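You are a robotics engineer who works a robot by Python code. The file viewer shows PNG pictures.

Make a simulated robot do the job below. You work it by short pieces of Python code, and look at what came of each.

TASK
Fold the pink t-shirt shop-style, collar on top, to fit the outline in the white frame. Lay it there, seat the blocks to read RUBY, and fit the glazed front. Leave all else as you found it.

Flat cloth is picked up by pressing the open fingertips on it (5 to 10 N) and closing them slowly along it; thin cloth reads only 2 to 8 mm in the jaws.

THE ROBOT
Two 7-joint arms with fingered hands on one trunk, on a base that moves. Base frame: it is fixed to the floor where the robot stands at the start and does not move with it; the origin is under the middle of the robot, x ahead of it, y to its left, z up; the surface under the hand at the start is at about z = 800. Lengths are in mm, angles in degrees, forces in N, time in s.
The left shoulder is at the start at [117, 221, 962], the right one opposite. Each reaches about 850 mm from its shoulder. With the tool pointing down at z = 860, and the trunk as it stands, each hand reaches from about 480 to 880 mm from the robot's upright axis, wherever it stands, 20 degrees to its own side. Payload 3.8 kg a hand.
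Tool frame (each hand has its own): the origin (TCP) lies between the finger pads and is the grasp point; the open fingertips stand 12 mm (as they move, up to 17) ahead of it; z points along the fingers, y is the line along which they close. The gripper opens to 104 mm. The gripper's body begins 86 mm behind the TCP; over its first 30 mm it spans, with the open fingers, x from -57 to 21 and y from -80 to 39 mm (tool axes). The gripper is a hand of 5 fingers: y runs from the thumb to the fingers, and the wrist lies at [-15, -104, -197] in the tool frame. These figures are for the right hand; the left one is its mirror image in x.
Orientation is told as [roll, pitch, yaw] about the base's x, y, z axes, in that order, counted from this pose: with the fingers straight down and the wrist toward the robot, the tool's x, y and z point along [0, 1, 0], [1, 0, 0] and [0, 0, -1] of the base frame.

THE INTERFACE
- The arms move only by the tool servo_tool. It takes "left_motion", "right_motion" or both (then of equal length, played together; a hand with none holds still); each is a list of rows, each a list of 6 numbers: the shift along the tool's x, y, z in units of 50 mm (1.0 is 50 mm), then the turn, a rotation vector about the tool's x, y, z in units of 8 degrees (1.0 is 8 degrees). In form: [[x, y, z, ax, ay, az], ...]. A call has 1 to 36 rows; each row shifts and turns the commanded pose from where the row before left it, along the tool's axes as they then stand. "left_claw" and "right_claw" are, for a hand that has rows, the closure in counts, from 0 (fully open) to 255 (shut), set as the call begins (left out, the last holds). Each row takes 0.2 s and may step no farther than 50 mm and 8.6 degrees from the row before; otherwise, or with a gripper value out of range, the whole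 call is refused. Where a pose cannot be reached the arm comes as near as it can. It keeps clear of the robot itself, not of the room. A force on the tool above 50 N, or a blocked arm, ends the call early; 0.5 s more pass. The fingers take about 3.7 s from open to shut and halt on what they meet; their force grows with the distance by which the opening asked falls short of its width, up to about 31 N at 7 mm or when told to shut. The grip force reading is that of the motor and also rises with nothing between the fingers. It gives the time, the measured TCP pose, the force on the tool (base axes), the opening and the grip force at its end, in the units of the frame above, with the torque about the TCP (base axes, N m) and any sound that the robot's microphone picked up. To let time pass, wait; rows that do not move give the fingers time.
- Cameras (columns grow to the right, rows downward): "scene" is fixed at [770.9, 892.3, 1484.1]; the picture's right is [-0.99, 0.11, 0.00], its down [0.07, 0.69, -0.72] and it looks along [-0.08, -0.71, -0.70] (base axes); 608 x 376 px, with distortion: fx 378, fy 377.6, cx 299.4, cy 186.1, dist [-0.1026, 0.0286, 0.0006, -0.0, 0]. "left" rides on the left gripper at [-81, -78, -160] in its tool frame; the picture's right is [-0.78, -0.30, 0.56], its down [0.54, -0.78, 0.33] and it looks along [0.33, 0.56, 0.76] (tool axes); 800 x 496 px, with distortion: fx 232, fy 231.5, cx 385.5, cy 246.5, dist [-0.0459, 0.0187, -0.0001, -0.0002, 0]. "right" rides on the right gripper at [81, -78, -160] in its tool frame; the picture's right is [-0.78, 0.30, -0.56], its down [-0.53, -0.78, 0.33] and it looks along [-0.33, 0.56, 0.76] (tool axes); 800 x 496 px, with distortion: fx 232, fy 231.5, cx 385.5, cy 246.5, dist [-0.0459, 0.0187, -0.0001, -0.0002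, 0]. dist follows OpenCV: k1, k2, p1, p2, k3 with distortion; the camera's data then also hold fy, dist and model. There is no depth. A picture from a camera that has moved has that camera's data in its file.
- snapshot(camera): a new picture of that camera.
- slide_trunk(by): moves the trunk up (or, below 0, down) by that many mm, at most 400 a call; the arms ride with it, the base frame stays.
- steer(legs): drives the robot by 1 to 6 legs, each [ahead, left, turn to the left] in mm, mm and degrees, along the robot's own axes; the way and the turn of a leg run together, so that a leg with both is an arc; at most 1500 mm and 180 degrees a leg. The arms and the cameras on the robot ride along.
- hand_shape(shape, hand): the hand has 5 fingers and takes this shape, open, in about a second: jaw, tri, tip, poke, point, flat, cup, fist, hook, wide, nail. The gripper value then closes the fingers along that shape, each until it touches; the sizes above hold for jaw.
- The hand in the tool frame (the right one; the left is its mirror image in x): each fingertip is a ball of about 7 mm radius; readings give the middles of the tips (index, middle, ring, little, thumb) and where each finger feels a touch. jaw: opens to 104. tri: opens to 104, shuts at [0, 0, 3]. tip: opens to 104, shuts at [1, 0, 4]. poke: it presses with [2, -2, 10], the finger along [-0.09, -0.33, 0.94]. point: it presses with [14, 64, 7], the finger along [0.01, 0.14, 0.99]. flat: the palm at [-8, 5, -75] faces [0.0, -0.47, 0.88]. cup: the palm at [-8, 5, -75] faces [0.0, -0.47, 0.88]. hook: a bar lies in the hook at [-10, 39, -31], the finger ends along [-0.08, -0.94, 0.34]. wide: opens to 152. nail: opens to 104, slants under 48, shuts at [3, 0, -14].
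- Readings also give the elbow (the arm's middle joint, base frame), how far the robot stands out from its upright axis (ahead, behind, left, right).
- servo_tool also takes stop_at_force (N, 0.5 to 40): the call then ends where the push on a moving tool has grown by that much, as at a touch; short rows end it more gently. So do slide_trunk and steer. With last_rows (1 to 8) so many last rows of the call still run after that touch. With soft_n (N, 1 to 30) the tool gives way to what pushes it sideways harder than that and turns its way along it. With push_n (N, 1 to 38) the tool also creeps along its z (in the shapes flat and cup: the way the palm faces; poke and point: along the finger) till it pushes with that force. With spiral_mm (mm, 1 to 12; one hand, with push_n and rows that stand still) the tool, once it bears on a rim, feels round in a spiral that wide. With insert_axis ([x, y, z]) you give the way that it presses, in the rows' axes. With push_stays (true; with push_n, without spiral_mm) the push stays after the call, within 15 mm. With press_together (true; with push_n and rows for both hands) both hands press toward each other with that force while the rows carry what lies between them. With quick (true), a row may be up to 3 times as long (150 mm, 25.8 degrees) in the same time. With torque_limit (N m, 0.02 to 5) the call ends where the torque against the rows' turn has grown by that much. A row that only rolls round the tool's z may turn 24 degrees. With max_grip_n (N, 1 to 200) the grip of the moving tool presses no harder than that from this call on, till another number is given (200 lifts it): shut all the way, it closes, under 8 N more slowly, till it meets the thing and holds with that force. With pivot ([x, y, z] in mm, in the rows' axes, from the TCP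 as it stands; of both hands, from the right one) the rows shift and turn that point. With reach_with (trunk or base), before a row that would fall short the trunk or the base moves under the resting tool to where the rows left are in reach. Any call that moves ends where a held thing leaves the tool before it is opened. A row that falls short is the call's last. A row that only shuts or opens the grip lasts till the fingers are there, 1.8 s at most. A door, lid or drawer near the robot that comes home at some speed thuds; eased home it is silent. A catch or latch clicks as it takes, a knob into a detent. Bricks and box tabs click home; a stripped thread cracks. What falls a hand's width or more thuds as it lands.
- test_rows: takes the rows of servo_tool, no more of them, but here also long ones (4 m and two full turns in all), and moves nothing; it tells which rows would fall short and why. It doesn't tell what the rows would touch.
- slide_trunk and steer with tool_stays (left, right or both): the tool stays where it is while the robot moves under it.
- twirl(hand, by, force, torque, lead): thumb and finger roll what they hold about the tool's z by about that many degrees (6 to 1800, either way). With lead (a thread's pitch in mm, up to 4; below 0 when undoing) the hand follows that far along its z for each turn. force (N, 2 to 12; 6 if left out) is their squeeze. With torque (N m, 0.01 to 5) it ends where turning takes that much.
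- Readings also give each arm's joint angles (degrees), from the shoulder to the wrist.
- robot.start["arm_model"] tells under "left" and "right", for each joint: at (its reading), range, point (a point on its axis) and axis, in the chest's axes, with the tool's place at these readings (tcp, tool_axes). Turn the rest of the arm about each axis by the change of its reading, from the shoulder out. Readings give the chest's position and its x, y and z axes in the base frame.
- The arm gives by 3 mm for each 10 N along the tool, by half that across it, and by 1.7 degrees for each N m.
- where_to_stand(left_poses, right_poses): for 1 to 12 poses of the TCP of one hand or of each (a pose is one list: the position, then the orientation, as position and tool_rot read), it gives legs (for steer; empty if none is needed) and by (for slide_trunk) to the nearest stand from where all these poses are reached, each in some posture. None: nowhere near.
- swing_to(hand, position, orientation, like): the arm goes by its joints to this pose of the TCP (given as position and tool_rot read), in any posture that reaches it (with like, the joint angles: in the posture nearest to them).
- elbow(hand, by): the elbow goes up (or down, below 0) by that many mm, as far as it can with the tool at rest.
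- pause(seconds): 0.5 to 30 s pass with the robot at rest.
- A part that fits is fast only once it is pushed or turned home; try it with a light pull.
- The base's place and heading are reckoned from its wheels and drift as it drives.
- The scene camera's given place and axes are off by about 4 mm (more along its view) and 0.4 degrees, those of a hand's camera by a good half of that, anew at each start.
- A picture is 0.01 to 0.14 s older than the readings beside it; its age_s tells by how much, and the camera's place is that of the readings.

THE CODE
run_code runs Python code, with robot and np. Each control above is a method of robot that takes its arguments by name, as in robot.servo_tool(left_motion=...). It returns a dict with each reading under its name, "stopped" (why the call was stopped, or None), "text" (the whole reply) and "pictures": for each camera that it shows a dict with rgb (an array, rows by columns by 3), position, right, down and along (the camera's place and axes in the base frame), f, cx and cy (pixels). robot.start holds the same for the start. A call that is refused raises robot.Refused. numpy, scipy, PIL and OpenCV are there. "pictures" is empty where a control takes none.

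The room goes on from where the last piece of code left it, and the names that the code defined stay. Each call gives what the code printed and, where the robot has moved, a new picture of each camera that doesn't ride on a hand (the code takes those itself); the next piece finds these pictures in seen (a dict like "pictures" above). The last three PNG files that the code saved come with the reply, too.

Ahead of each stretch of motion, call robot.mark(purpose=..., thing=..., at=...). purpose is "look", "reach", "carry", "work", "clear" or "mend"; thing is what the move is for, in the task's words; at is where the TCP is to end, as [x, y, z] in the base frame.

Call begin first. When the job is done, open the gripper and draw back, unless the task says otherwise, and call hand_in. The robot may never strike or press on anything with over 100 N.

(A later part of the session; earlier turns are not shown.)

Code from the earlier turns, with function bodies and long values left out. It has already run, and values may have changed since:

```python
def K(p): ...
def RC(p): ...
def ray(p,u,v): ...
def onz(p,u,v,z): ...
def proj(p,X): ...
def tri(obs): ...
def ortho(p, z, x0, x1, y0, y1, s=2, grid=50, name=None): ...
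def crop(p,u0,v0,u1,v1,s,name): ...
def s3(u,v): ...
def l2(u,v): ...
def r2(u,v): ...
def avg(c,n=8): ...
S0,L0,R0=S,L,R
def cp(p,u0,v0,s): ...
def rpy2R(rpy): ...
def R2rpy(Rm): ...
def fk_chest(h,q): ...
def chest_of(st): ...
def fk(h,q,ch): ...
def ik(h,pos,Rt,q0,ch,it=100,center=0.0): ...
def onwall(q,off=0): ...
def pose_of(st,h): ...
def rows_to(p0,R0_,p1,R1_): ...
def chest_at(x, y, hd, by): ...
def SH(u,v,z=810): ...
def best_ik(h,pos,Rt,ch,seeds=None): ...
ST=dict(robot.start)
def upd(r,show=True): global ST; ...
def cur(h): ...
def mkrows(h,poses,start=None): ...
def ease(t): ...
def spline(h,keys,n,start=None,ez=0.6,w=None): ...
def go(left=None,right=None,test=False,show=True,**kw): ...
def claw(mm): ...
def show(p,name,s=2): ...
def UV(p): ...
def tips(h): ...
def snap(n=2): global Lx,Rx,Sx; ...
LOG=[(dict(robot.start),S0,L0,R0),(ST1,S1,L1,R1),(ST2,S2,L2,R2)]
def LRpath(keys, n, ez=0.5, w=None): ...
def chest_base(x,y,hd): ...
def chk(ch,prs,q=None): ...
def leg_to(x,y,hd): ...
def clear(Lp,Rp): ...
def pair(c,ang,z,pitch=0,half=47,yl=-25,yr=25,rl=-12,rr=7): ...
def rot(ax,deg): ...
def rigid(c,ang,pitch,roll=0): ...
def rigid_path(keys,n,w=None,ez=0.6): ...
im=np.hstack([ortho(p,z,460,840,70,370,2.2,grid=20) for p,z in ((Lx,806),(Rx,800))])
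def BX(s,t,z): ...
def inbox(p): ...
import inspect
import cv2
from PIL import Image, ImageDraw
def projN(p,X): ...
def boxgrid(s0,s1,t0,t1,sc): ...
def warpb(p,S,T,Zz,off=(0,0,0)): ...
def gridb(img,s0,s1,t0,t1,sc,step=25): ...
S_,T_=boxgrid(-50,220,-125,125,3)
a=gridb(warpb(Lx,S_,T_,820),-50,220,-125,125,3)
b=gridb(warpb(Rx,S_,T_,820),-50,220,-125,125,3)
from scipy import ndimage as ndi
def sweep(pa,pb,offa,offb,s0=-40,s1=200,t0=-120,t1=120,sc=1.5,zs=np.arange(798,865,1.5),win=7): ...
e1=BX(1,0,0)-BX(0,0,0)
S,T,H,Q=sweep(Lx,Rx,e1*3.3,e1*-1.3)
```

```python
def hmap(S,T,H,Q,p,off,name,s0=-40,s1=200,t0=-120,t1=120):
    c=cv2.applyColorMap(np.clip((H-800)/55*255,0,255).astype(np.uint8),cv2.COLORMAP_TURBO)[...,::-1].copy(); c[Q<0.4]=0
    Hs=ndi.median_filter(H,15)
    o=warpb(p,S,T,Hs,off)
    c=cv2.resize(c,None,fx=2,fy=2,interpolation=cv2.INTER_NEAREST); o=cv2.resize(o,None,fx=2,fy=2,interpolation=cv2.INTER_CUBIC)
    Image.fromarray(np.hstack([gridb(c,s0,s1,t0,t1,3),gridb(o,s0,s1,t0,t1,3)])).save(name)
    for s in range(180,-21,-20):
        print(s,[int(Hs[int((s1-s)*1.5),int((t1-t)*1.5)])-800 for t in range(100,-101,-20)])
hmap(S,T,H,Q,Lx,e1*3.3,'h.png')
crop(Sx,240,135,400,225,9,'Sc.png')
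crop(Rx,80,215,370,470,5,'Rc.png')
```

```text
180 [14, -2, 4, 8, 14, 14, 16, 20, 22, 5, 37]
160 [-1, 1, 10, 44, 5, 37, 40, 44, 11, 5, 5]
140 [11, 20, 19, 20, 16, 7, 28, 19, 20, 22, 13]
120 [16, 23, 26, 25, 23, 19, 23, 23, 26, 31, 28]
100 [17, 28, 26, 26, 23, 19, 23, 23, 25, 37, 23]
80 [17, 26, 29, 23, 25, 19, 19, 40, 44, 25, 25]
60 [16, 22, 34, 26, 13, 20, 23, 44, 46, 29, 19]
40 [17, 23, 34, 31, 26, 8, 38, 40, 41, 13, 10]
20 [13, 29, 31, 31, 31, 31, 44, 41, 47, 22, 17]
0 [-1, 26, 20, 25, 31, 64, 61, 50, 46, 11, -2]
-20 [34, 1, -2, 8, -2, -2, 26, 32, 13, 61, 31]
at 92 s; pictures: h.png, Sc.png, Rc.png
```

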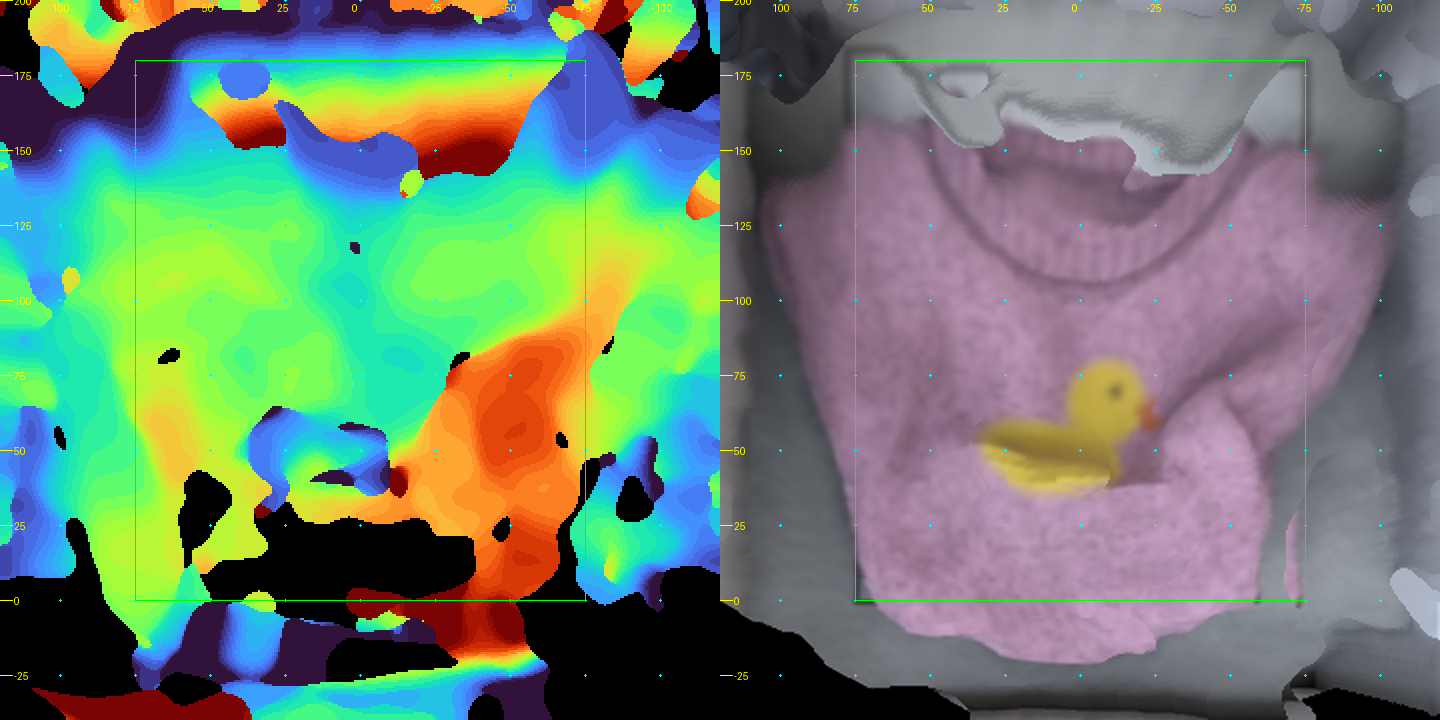

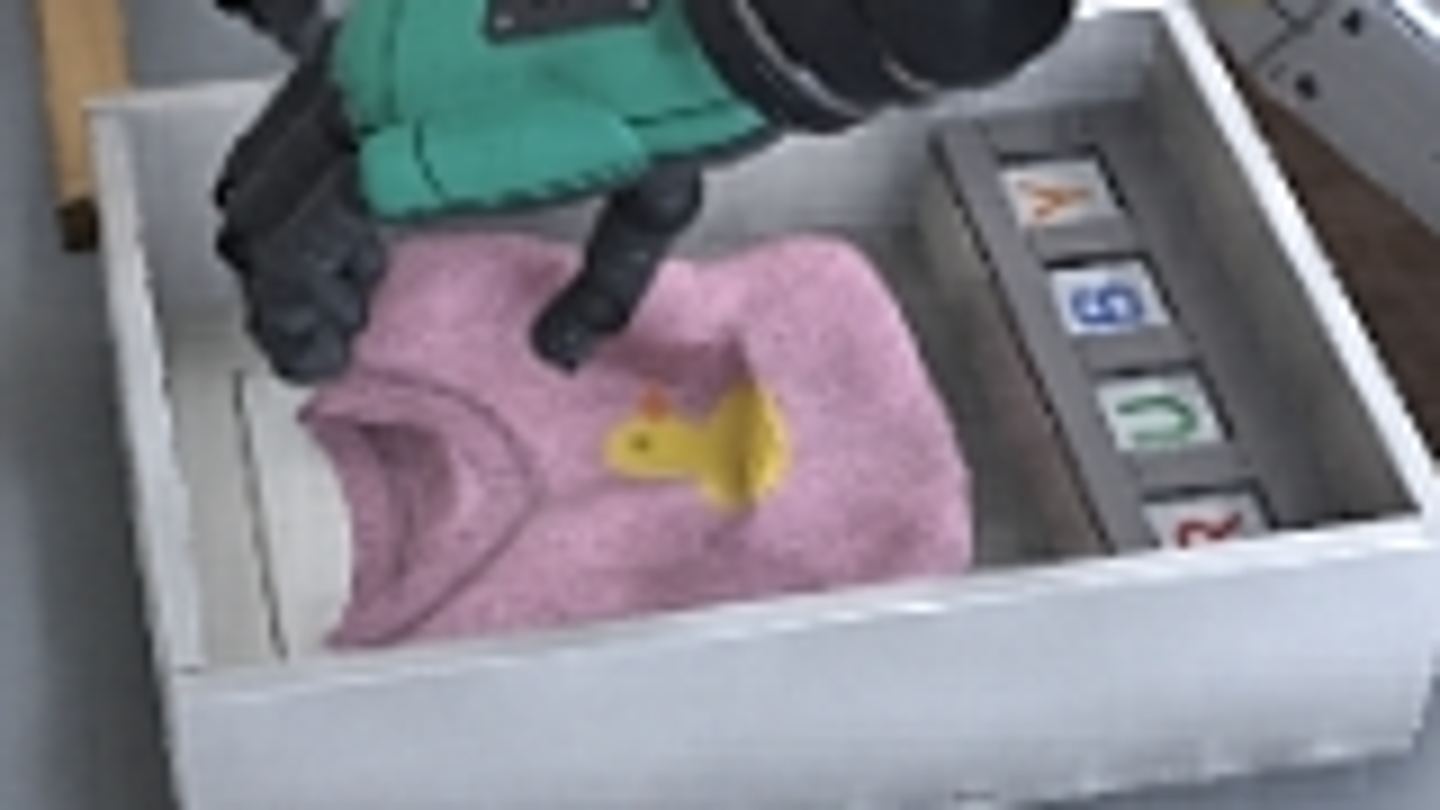

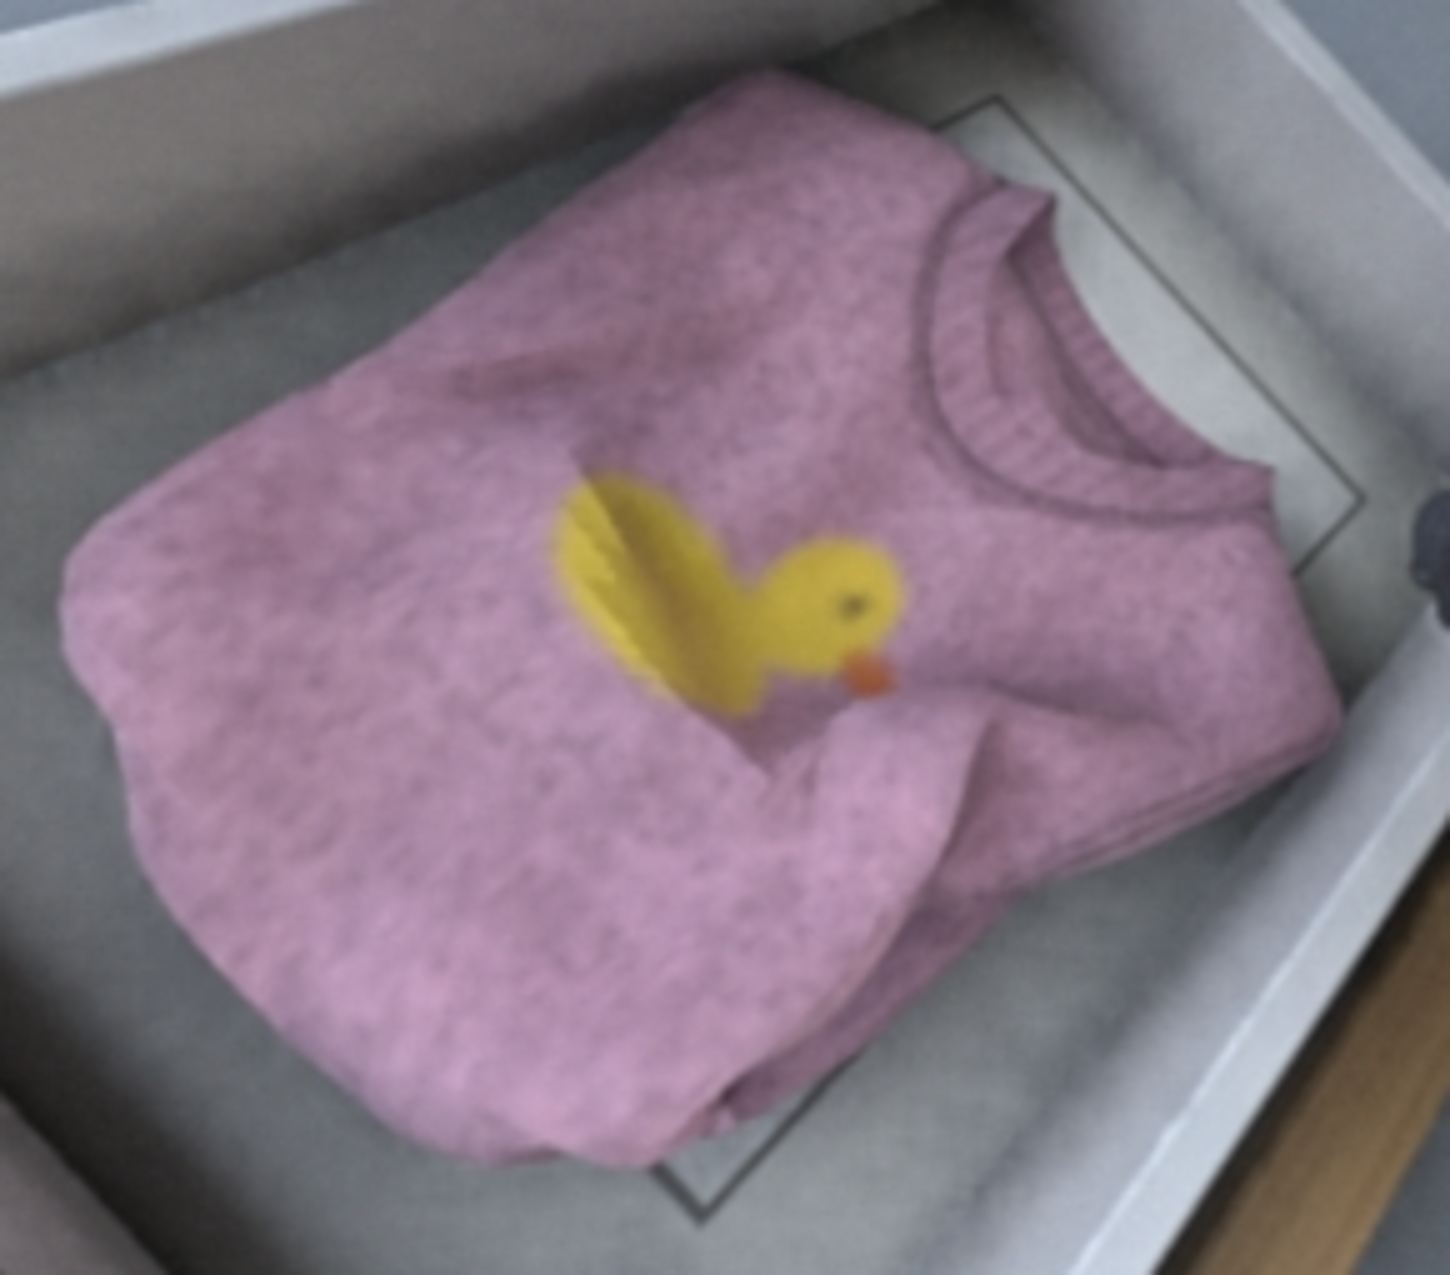

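```python
print(len(LOG))
for i,(st,s,l,r) in enumerate(LOG): print(i,st['time_s'],st['left_position'],st['right_position'],st['left_finger_gap'])
ortho(S0,803,450,950,300,850,2,50,'flat.png')
ims=[np.asarray(s['rgb'])[90:330,200:480] for (st,s,l,r) in LOG[-12:]]
while len(ims)%4: ims.append(ims[-1]*0)
Image.fromarray(cv2.resize(np.vstack([np.hstack(ims[i:i+4]) for i in range(0,len(ims),4)]).astype(np.uint8),None,fx=1.5,fy=1.5,interpolation=cv2.INTER_CUBIC)).save('hist.png')
```

```text
26
0 0.0 [411.2, 433.1, 1008.7] [493.4, 66.3, 1023.1] 103.6
1 10.2 [511.3, 206.6, 944.9] [561.2, 2.1, 944.5] 103.6
2 12.9 [520.6, 594.7, 944.8] [599.0, 400.4, 944.5] 103.6
3 15.7 [528.9, 601.5, 830.0] [615.3, 401.1, 829.3] 38.0
4 17.4 [617.4, 687.8, 823.3] [659.2, 398.0, 823.5] 41.6
5 23.0 [617.2, 687.8, 815.9] [658.8, 397.2, 810.1] 0.0
6 24.7 [614.1, 687.4, 880.9] [651.6, 399.7, 875.4] 0.0
7 28.1 [569.6, 694.0, 1106.7] [579.2, 399.7, 1101.7] 0.0
8 32.2 [767.6, 702.2, 977.8] [777.3, 405.7, 971.6] 0.0
9 35.0 [819.8, 704.3, 971.4] [822.9, 406.4, 966.2] 0.0
10 38.8 [762.1, 702.2, 891.0] [772.0, 405.1, 884.7] 0.0
11 40.9 [696.8, 699.5, 823.0] [714.0, 404.9, 815.3] 0.0
12 42.9 [675.0, 697.3, 823.0] [712.2, 405.4, 815.4] 0.0
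13 46.4 [671.7, 680.9, 925.7] [689.3, 384.1, 934.5] 55.4
14 50.4 [671.9, 682.7, 925.2] [798.5, 588.1, 934.2] 55.4
15 55.1 [702.4, 555.0, 818.7] [791.7, 566.3, 812.7] 55.4
16 60.4 [698.9, 553.7, 818.1] [794.4, 566.8, 812.2] 0.0
17 67.5 [702.5, 555.3, 885.0] [784.7, 566.1, 881.1] 0.0
18 73.6 [746.2, 557.3, 1106.8] [782.3, 482.2, 1102.7] 0.0
19 75.7 [626.4, 219.2, 1105.8] [631.9, 135.5, 1100.9] 0.0
20 75.7 [626.4, 219.2, 1105.8] [631.9, 135.5, 1100.9] 0.0
21 75.7 [626.4, 219.2, 1105.8] [631.9, 135.5, 1100.9] 0.0
22 85.8 [709.7, 262.3, 925.8] [716.1, 178.6, 921.1] 0.0
23 89.3 [598.7, 257.0, 834.6] [605.2, 174.0, 830.1] 0.0
24 92.5 [720.8, 286.0, 948.0] [729.9, 161.8, 942.0] 35.6
25 92.5 [720.8, 286.0, 948.0] [729.9, 161.8, 942.0] 35.6
at 92 s; pictures: flat.png, hist.png
```

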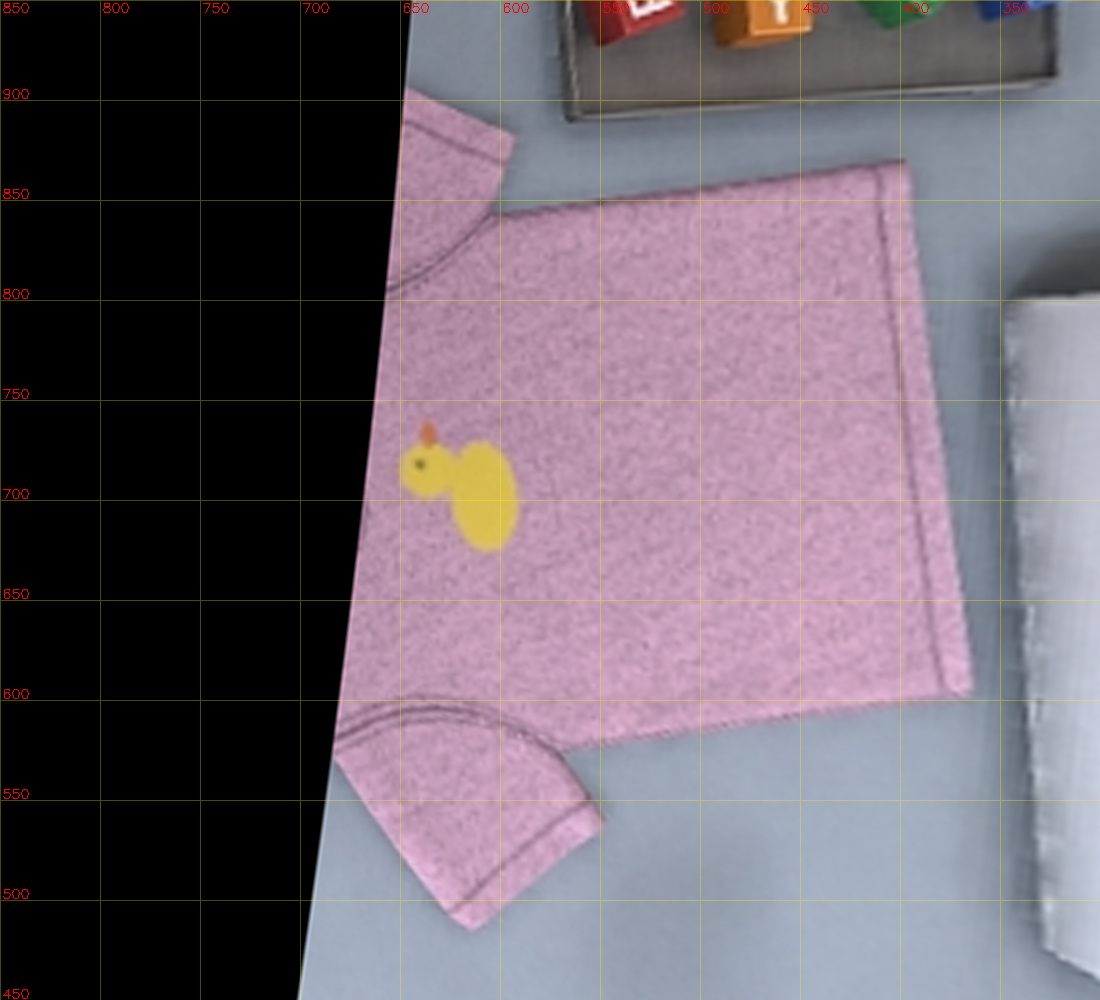

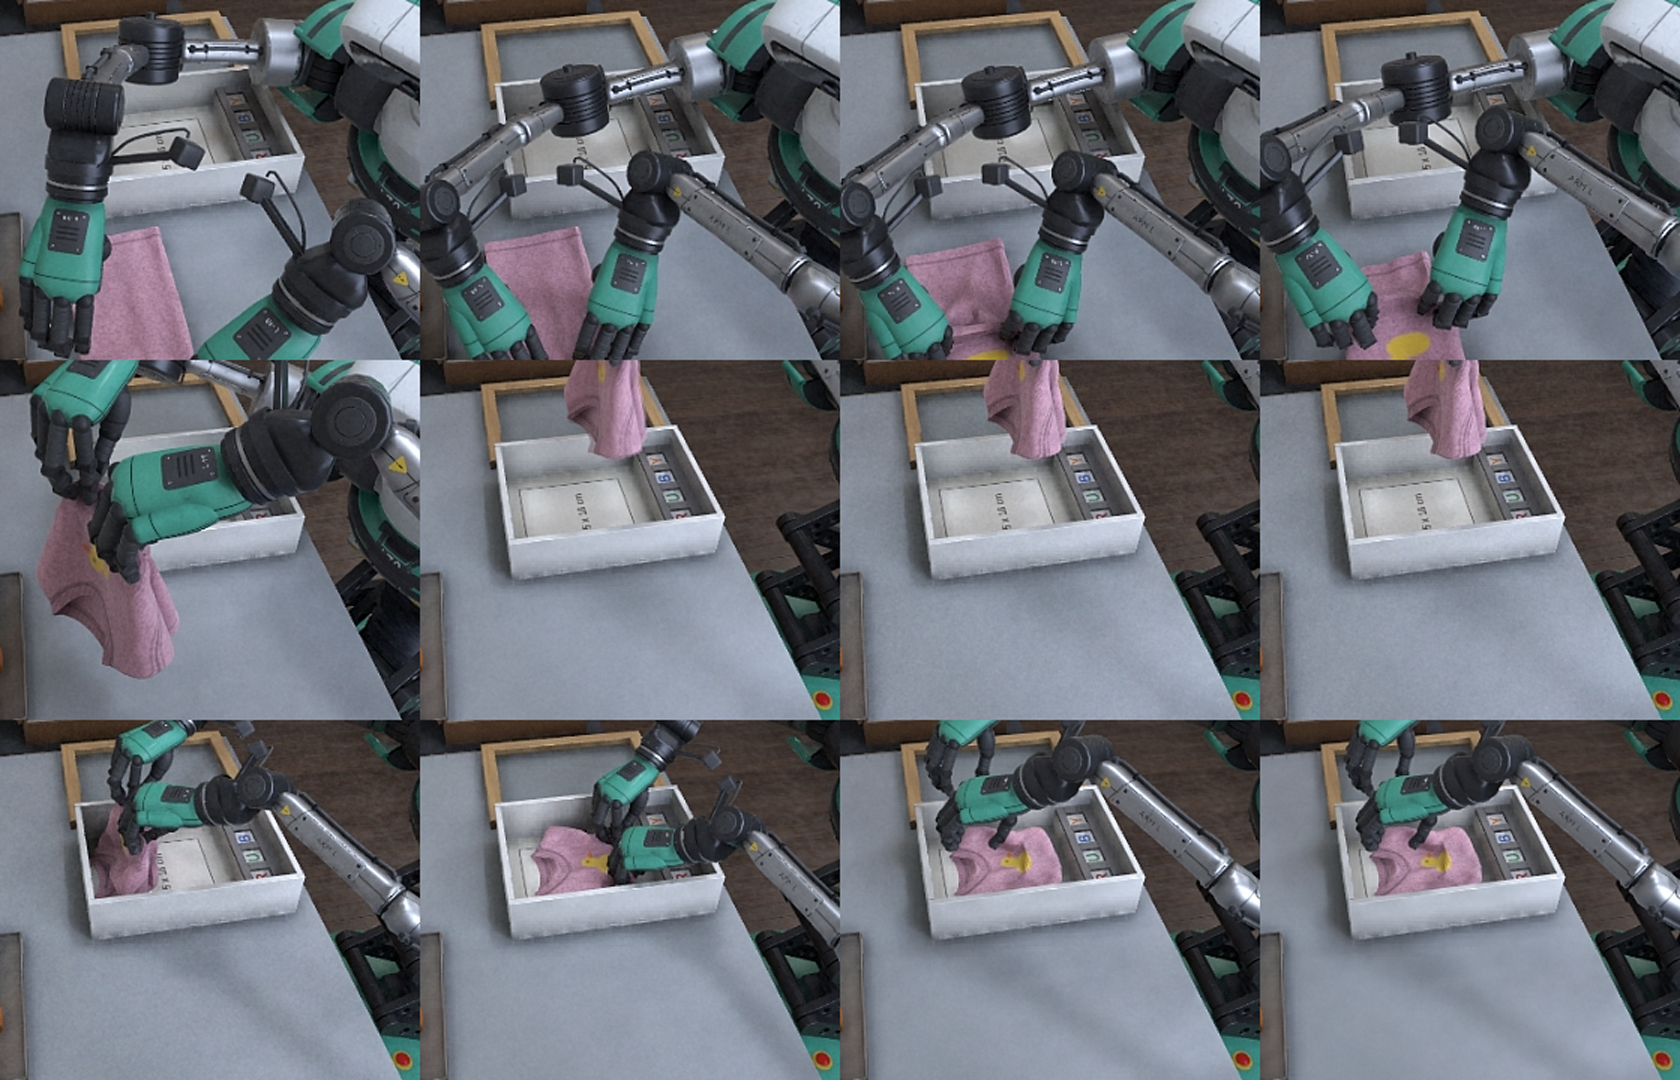

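```python
def tile(ps,boxes,s,name,cols=2):
    ims=[cv2.resize(np.asarray(p['rgb'])[b[1]:b[3],b[0]:b[2]].astype(np.float32),None,fx=s,fy=s,interpolation=cv2.INTER_CUBIC) for p,b in zip(ps,boxes)]
    while len(ims)%cols: ims.append(ims[-1]*0)
    Image.fromarray(np.clip(np.vstack([np.hstack(ims[i:i+cols]) for i in range(0,len(ims),cols)]),0,255).astype(np.uint8)).save(name)
bl=(280,170,580,420); br=(200,170,500,420)
tile([LOG[5][2],LOG[5][3],LOG[6][2],LOG[6][3]],[bl,br,bl,br],2.6,'p1.png')
tile([LOG[16][2],LOG[16][3],LOG[17][2],LOG[17][3]],[bl,br,bl,br],2.6,'p2.png')
tile([LOG[18][2],LOG[18][3],LOG[22][2],LOG[22][3]],[bl,br,bl,br],2.6,'p3.png')
for i in (5,6,16,17): print({k:v for k,v in LOG[i][0].items() if 'touch' in k or 'force' in k or 'tips' in k})
```

```text
{'left_force': [0.1, 1.1, 7.8], 'left_grasp_force': 31.1, 'left_fingertips': [[-6.2, 4.0, 4.7], [7.1, 4.8, 3.5], [27.4, 0.1, 1.2], [42.8, 2.0, -12.6], [-0.7, -10.8, 4.6]], 'right_force': [0.1, -0.4, 8.0], 'right_grasp_force': 31.1, 'right_fingertips': [[5.5, 5.2, 5.0], [-6.9, 4.3, 5.2], [-27.6, -1.0, 1.2], [-43.3, 2.8, -12.0], [0.8, -9.0, 3.6]], 'left_mean force': [0.22, 0.87, 7.76], 'right_mean force': [-0.11, -0.46, 7.94]}
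{'left_force': [0.1, -0.1, -0.3], 'left_grasp_force': 30.2, 'left_fingertips': [[-6.2, 4.0, 4.7], [7.1, 4.8, 3.5], [27.4, 0.1, 1.2], [42.8, 2.0, -12.6], [-0.7, -10.8, 4.6]], 'right_force': [-0.4, 0.3, -0.1], 'right_grasp_force': 31.0, 'right_fingertips': [[5.5, 5.2, 5.0], [-6.8, 5.2, 4.3], [-27.6, -1.0, 1.2], [-43.3, 2.8, -12.0], [0.8, -9.0, 3.6]], 'left_mean force': [0.22, 0.87, 7.76], 'right_mean force': [-0.11, -0.46, 7.94]}
{'left_force': [11.2, 0.3, 11.6], 'left_grasp_force': 30.8, 'left_fingertips': [[-7.5, 7.7, 5.0], [12.1, 7.1, 2.4], [27.3, 2.4, -1.9], [42.6, 2.1, -12.9], [-0.7, -5.9, 2.1]], 'right_force': [-11.1, -2.1, 10.6], 'right_grasp_force': 30.6, 'right_fingertips': [[6.3, 7.0, 6.5], [-11.1, 9.7, 2.1], [-28.2, 0.2, -0.2], [-42.1, 1.6, -11.5], [0.8, -7.9, 2.7]], 'left_mean force': [10.88, -0.03, 11.11], 'right_mean force': [-11.07, -2.1, 10.55]}
{'left_force': [-0.1, -0.1, 0.0], 'left_grasp_force': 31.3, 'left_fingertips': [[-7.1, 6.1, 4.7], [11.9, 6.2, 2.7], [26.5, 1.1, -1.2], [42.6, 2.1, -12.9], [0.2, -5.5, 1.8]], 'right_force': [-0.2, 0.1, -0.3], 'right_grasp_force': 31.1, 'right_fingertips': [[6.3, 7.0, 6.5], [-11.1, 9.7, 2.1], [-28.2, 0.2, -0.2], [-42.1, 1.6, -11.5], [0.2, -7.9, 1.5]], 'left_mean force': [10.88, -0.03, 11.11], 'right_mean force': [-11.07, -2.1, 10.55]}
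at 92 s; pictures: p1.png, p2.png, p3.png
```

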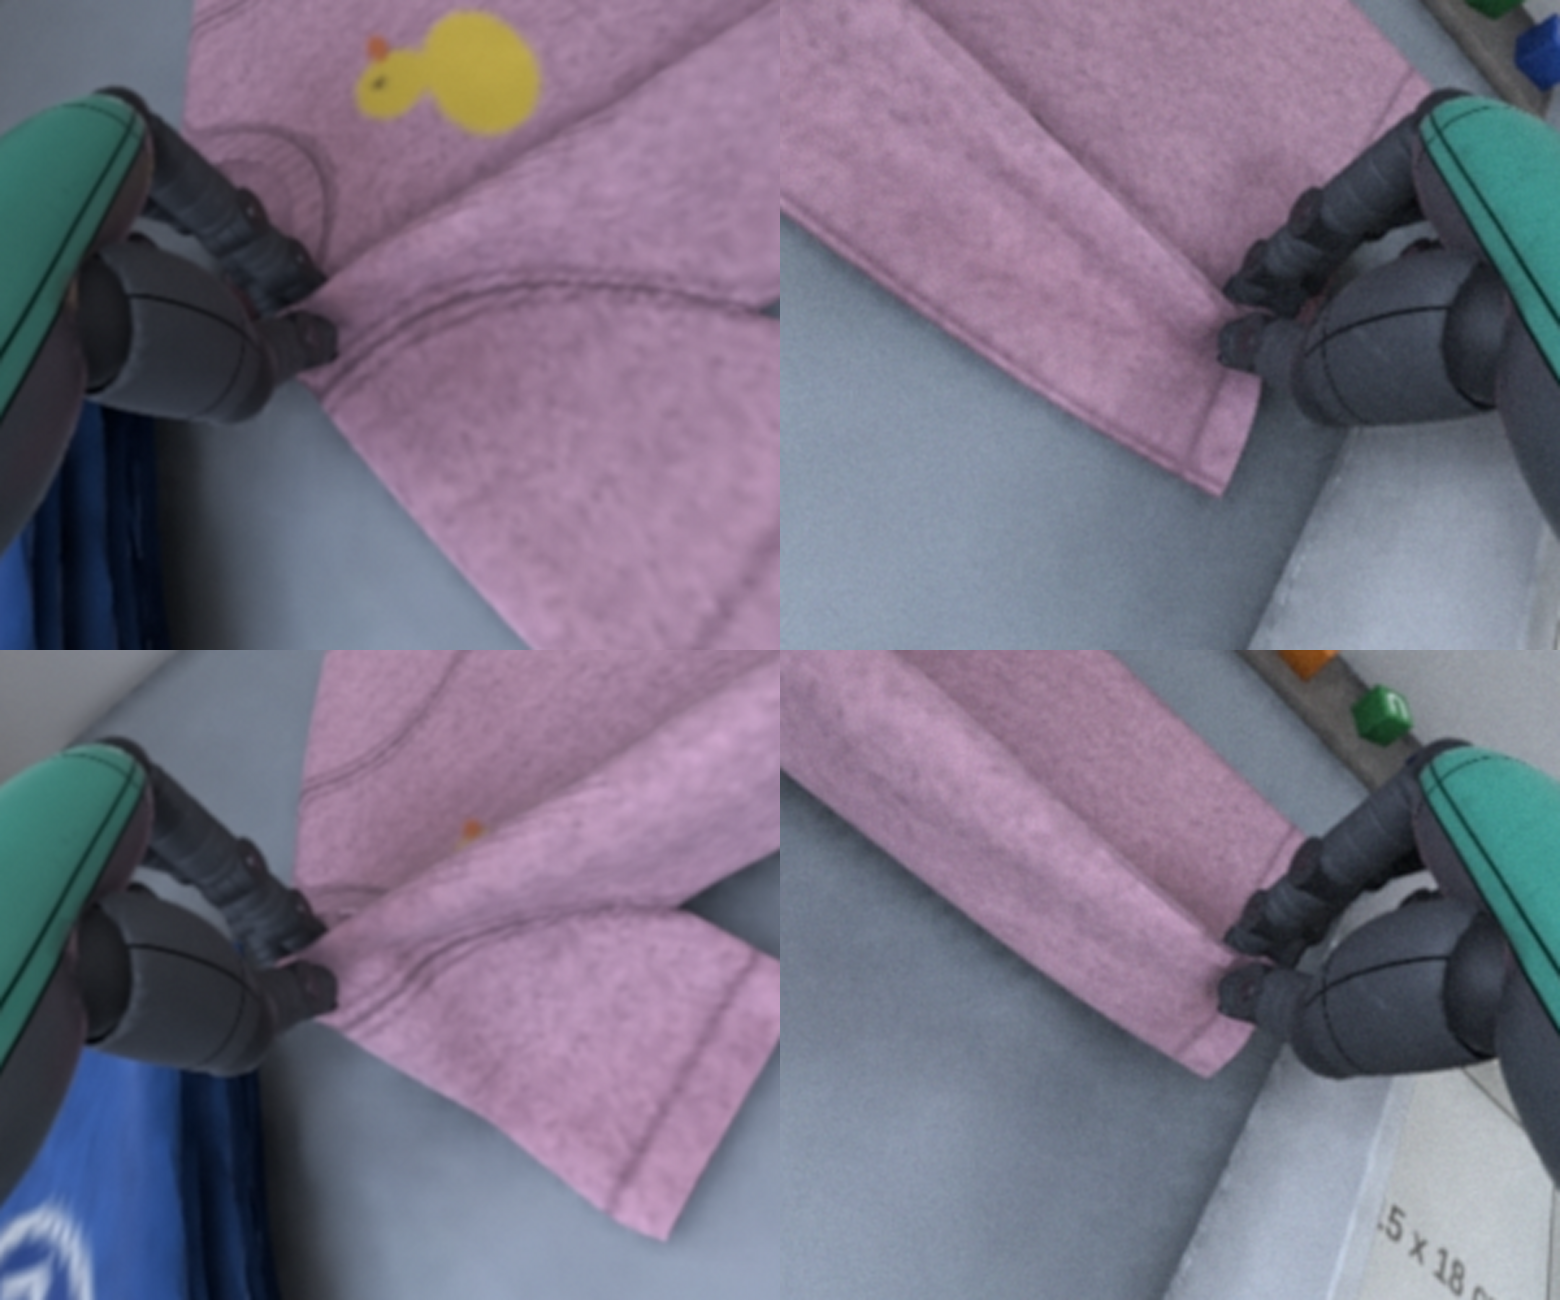

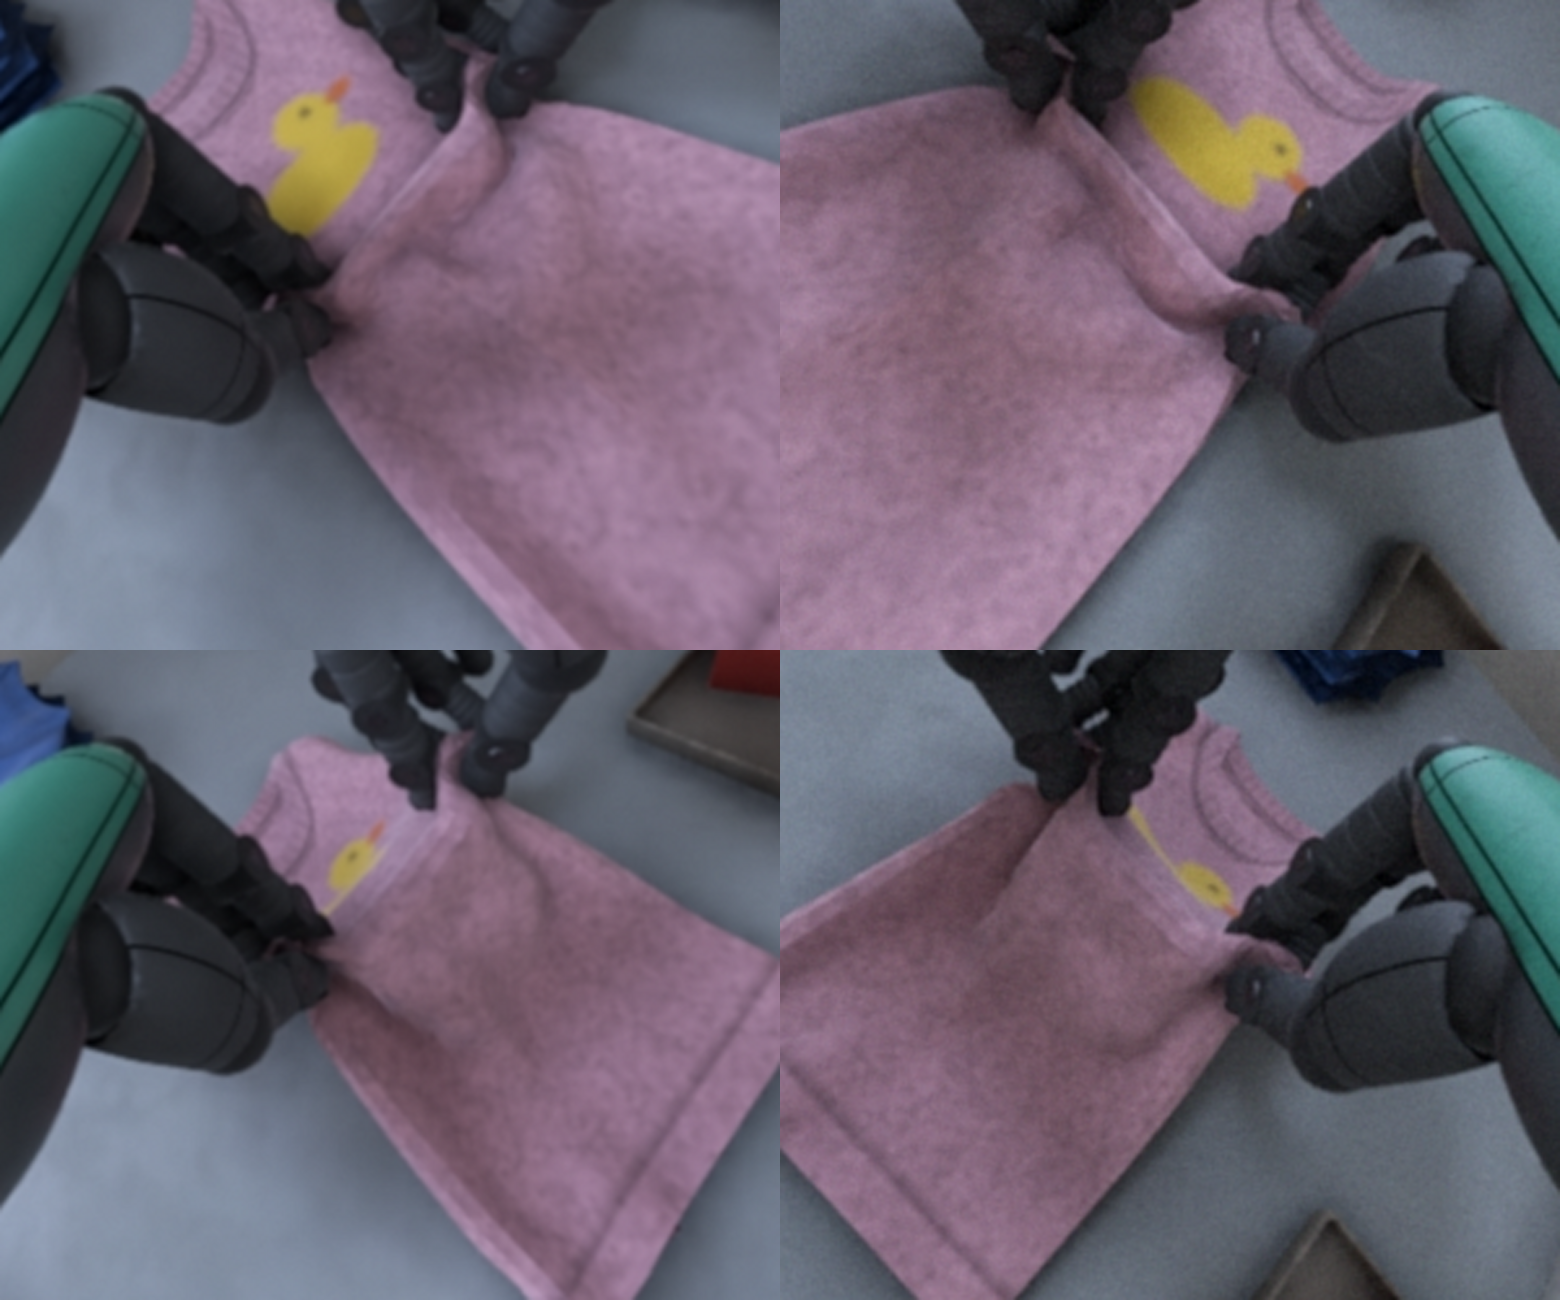

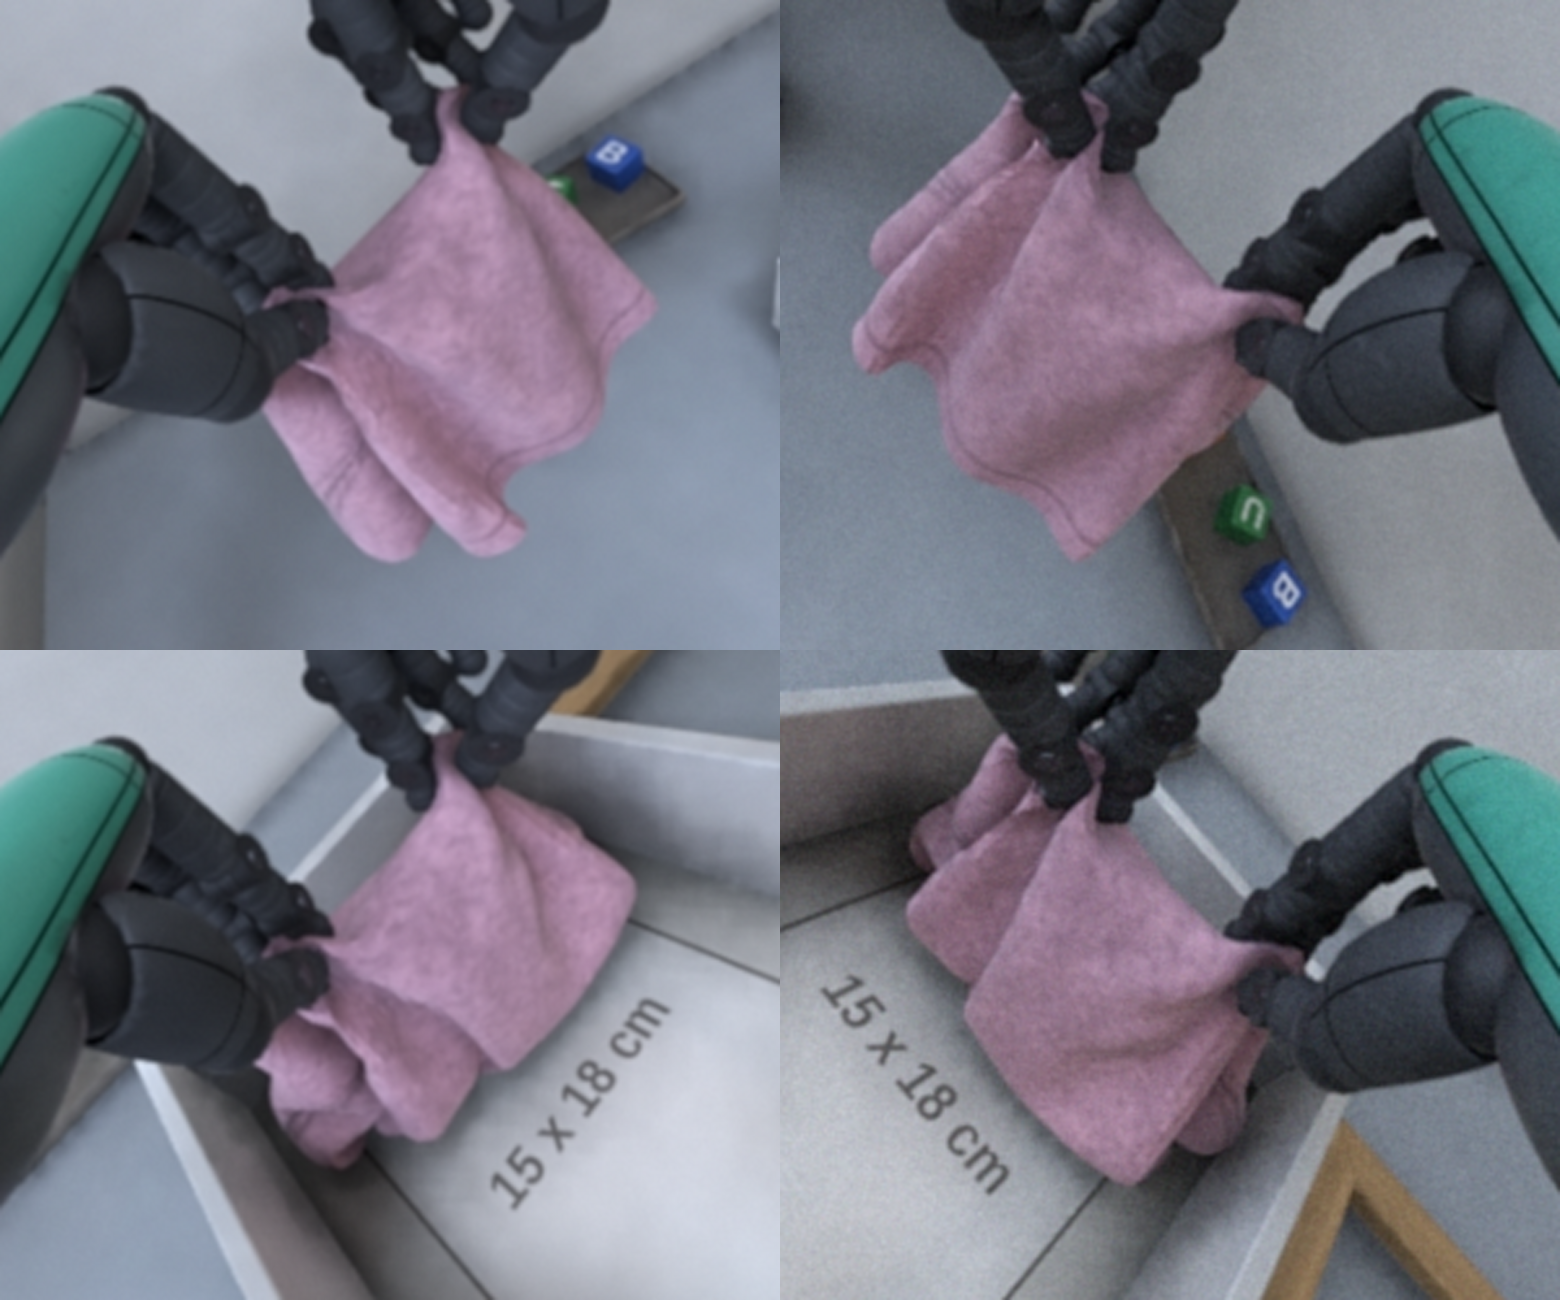

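```python
tile([LOG[18][1],LOG[19][1],LOG[22][1],LOG[23][1]],[(205,190,305,310),(280,50,380,170),(245,120,345,240),(250,120,350,240)],7,'q1.png')
crop(Lx,410,215,680,465,5.5,'Lc.png')
# contrast-enhanced collar region
S_,T_=boxgrid(90,190,-120,120,6)
a=warpb(Lx,S_,T_,815,e1*3.3); b=warpb(Rx,S_,T_,815,e1*-1.3)
def enh(a): return np.clip((a-a.mean())*2.2+128,0,255)
Image.fromarray(np.vstack([gridb(enh(a),90,190,-120,120,6,10),gridb(enh(b),90,190,-120,120,6,10)])).save('col.png')
```

```text
Traceback (most recent call last):
  File "code58", line 2, in <module>
    crop(Lx,410,215,680,465,5.5,'Lc.png')
    ~~~~^^^^^^^^^^^^^^^^^^^^^^^^^^^^^^^^^
  File "code2", line 40, in crop
    im=Image.fromarray(p['rgb']).crop((u0,v0,u1,v1)); im=im.resize((im.width*s,im.height*s),Image.BICUBIC); im.save(name)
                                                         ~~~~~~~~~^^^^^^^^^^^^^^^^^^^^^^^^^^^^^^^^^^^^^^^^
TypeError: 'float' object cannot be interpreted as an integer
at 92 s; pictures: q1.png
```

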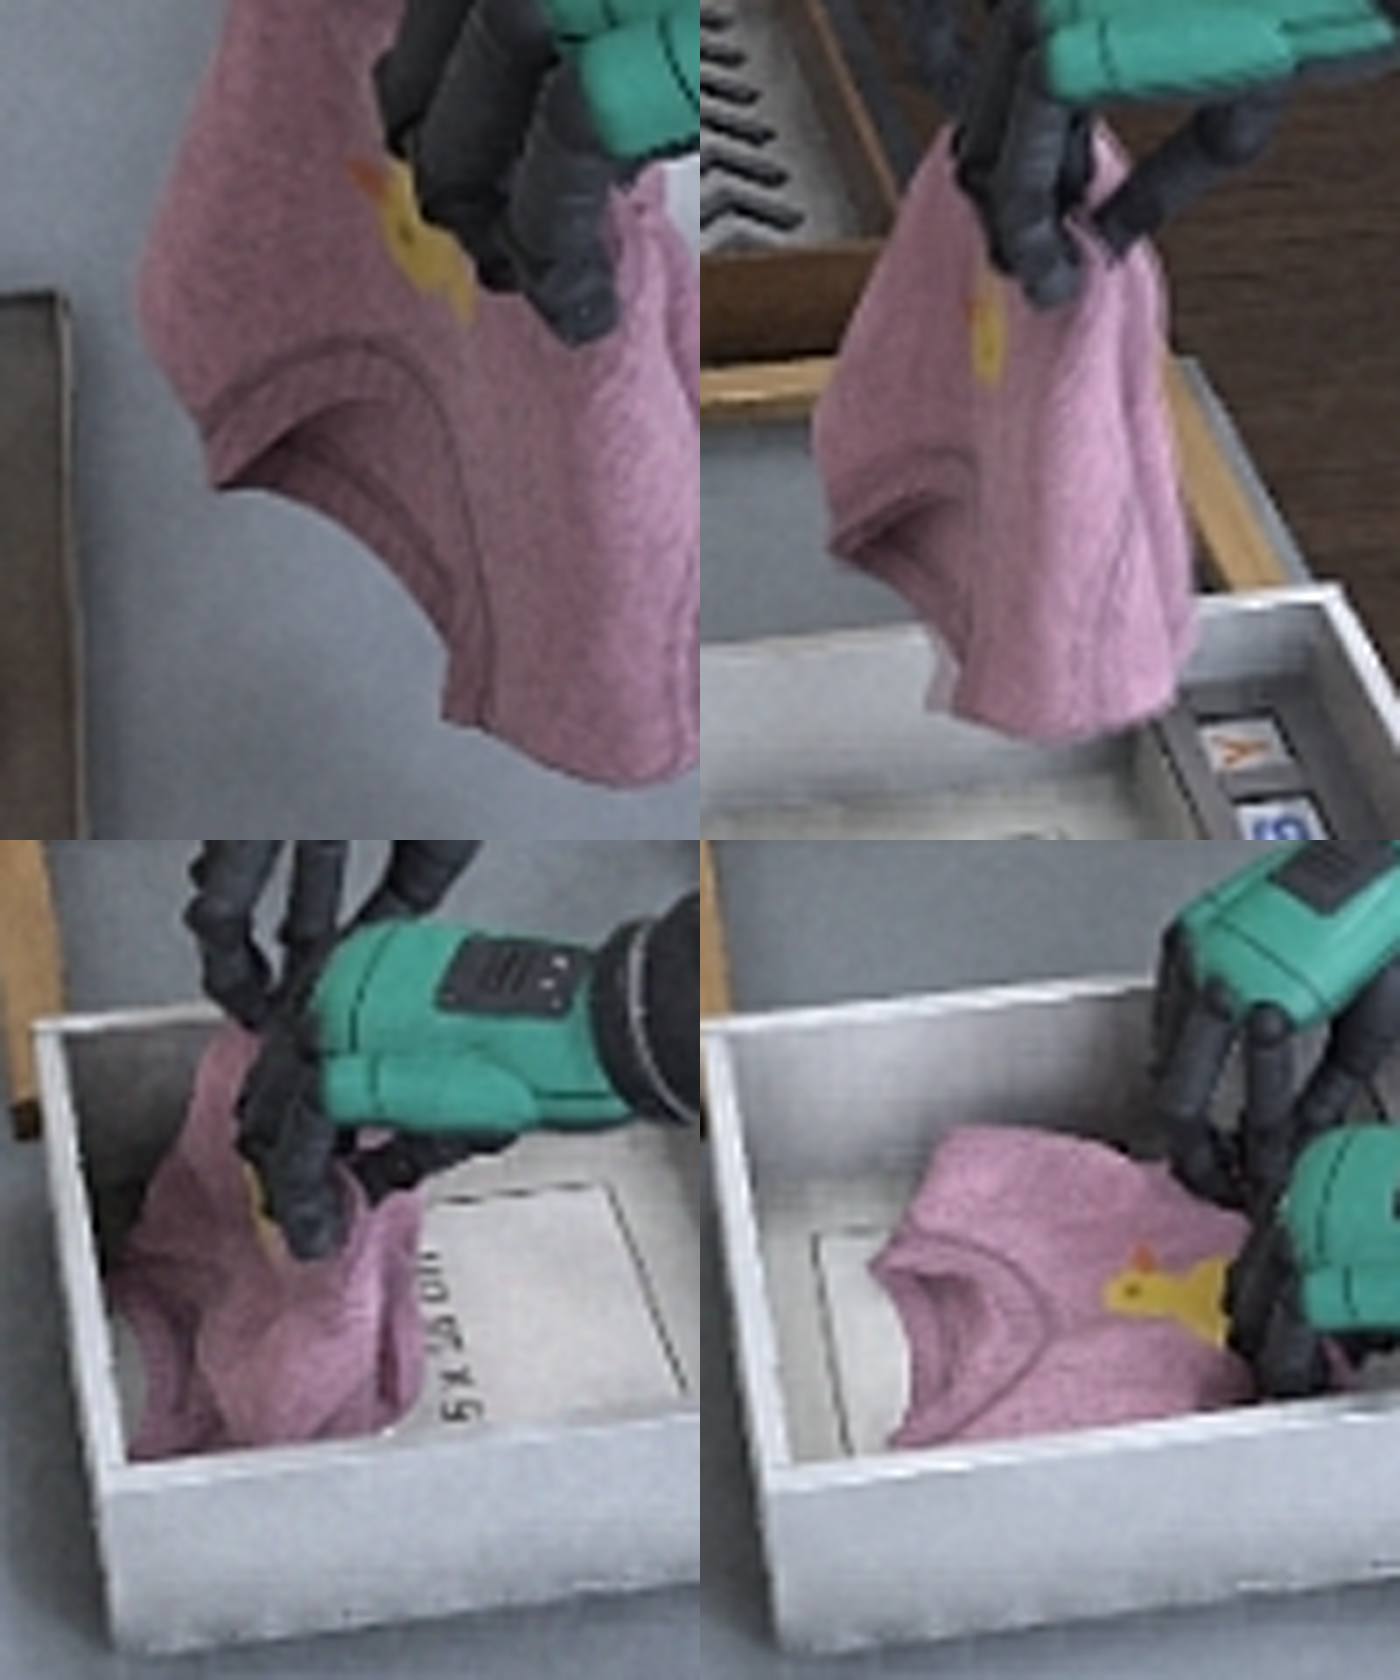

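```python
def overlay(p,pts,box,s,name,lines=[]):
    u0,v0,u1,v1=box
    im=Image.fromarray(np.clip(cv2.resize(np.asarray(p['rgb'])[v0:v1,u0:u1].astype(np.float32),None,fx=s,fy=s,interpolation=cv2.INTER_CUBIC)*1.0,0,255).astype(np.uint8)); d=ImageDraw.Draw(im)
    def P(X):
        u,v=projN(p,np.array(X,float)); return ((u-u0+0.5)*s-0.5,(v-v0+0.5)*s-0.5)
    for X,l in pts:
        x,y=P(X); d.ellipse([x-2,y-2,x+2,y+2],fill=(255,255,0)); d.text((x+3,y-4),l,fill=(255,255,0))
    for L in lines: d.line([P(X) for X in L],fill=(0,255,255))
    if name: im.save(name)
    return np.array(im)
pl,Rl=cur('left'); pr,Rr=cur('right')
pts=[(pl+Rl@np.array([46,y,z])+[4,-7,0],f'{y},{z}') for y in (0,20,40,60) for z in (0,-20,-40,-60,-80,-100)]
overlay(Sx,pts,(245,105,345,200),10,'a.png')
pts=[(pr+Rr@np.array([8,y,z]),f'{y},{z}') for y in (-60,-40,-20,0,20,40,60) for z in (0,-20,-40,-60,-80,-100)]
overlay(Lx,pts,(400,0,610,210),5,'b.png')
S_,T_=boxgrid(100,215,-120,120,6)
a=warpb(Lx,S_,T_,812); b=warpb(Rx,S_,T_,812)
def enh(a): return np.clip((a-a.mean())*2.0+128,0,255)
Image.fromarray(np.vstack([gridb(enh(a),100,215,-120,120,6,10),gridb(enh(b),100,215,-120,120,6,10)])).save('col.png')
```

```text
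at 92 s; pictures: a.png, b.png, col.png
```

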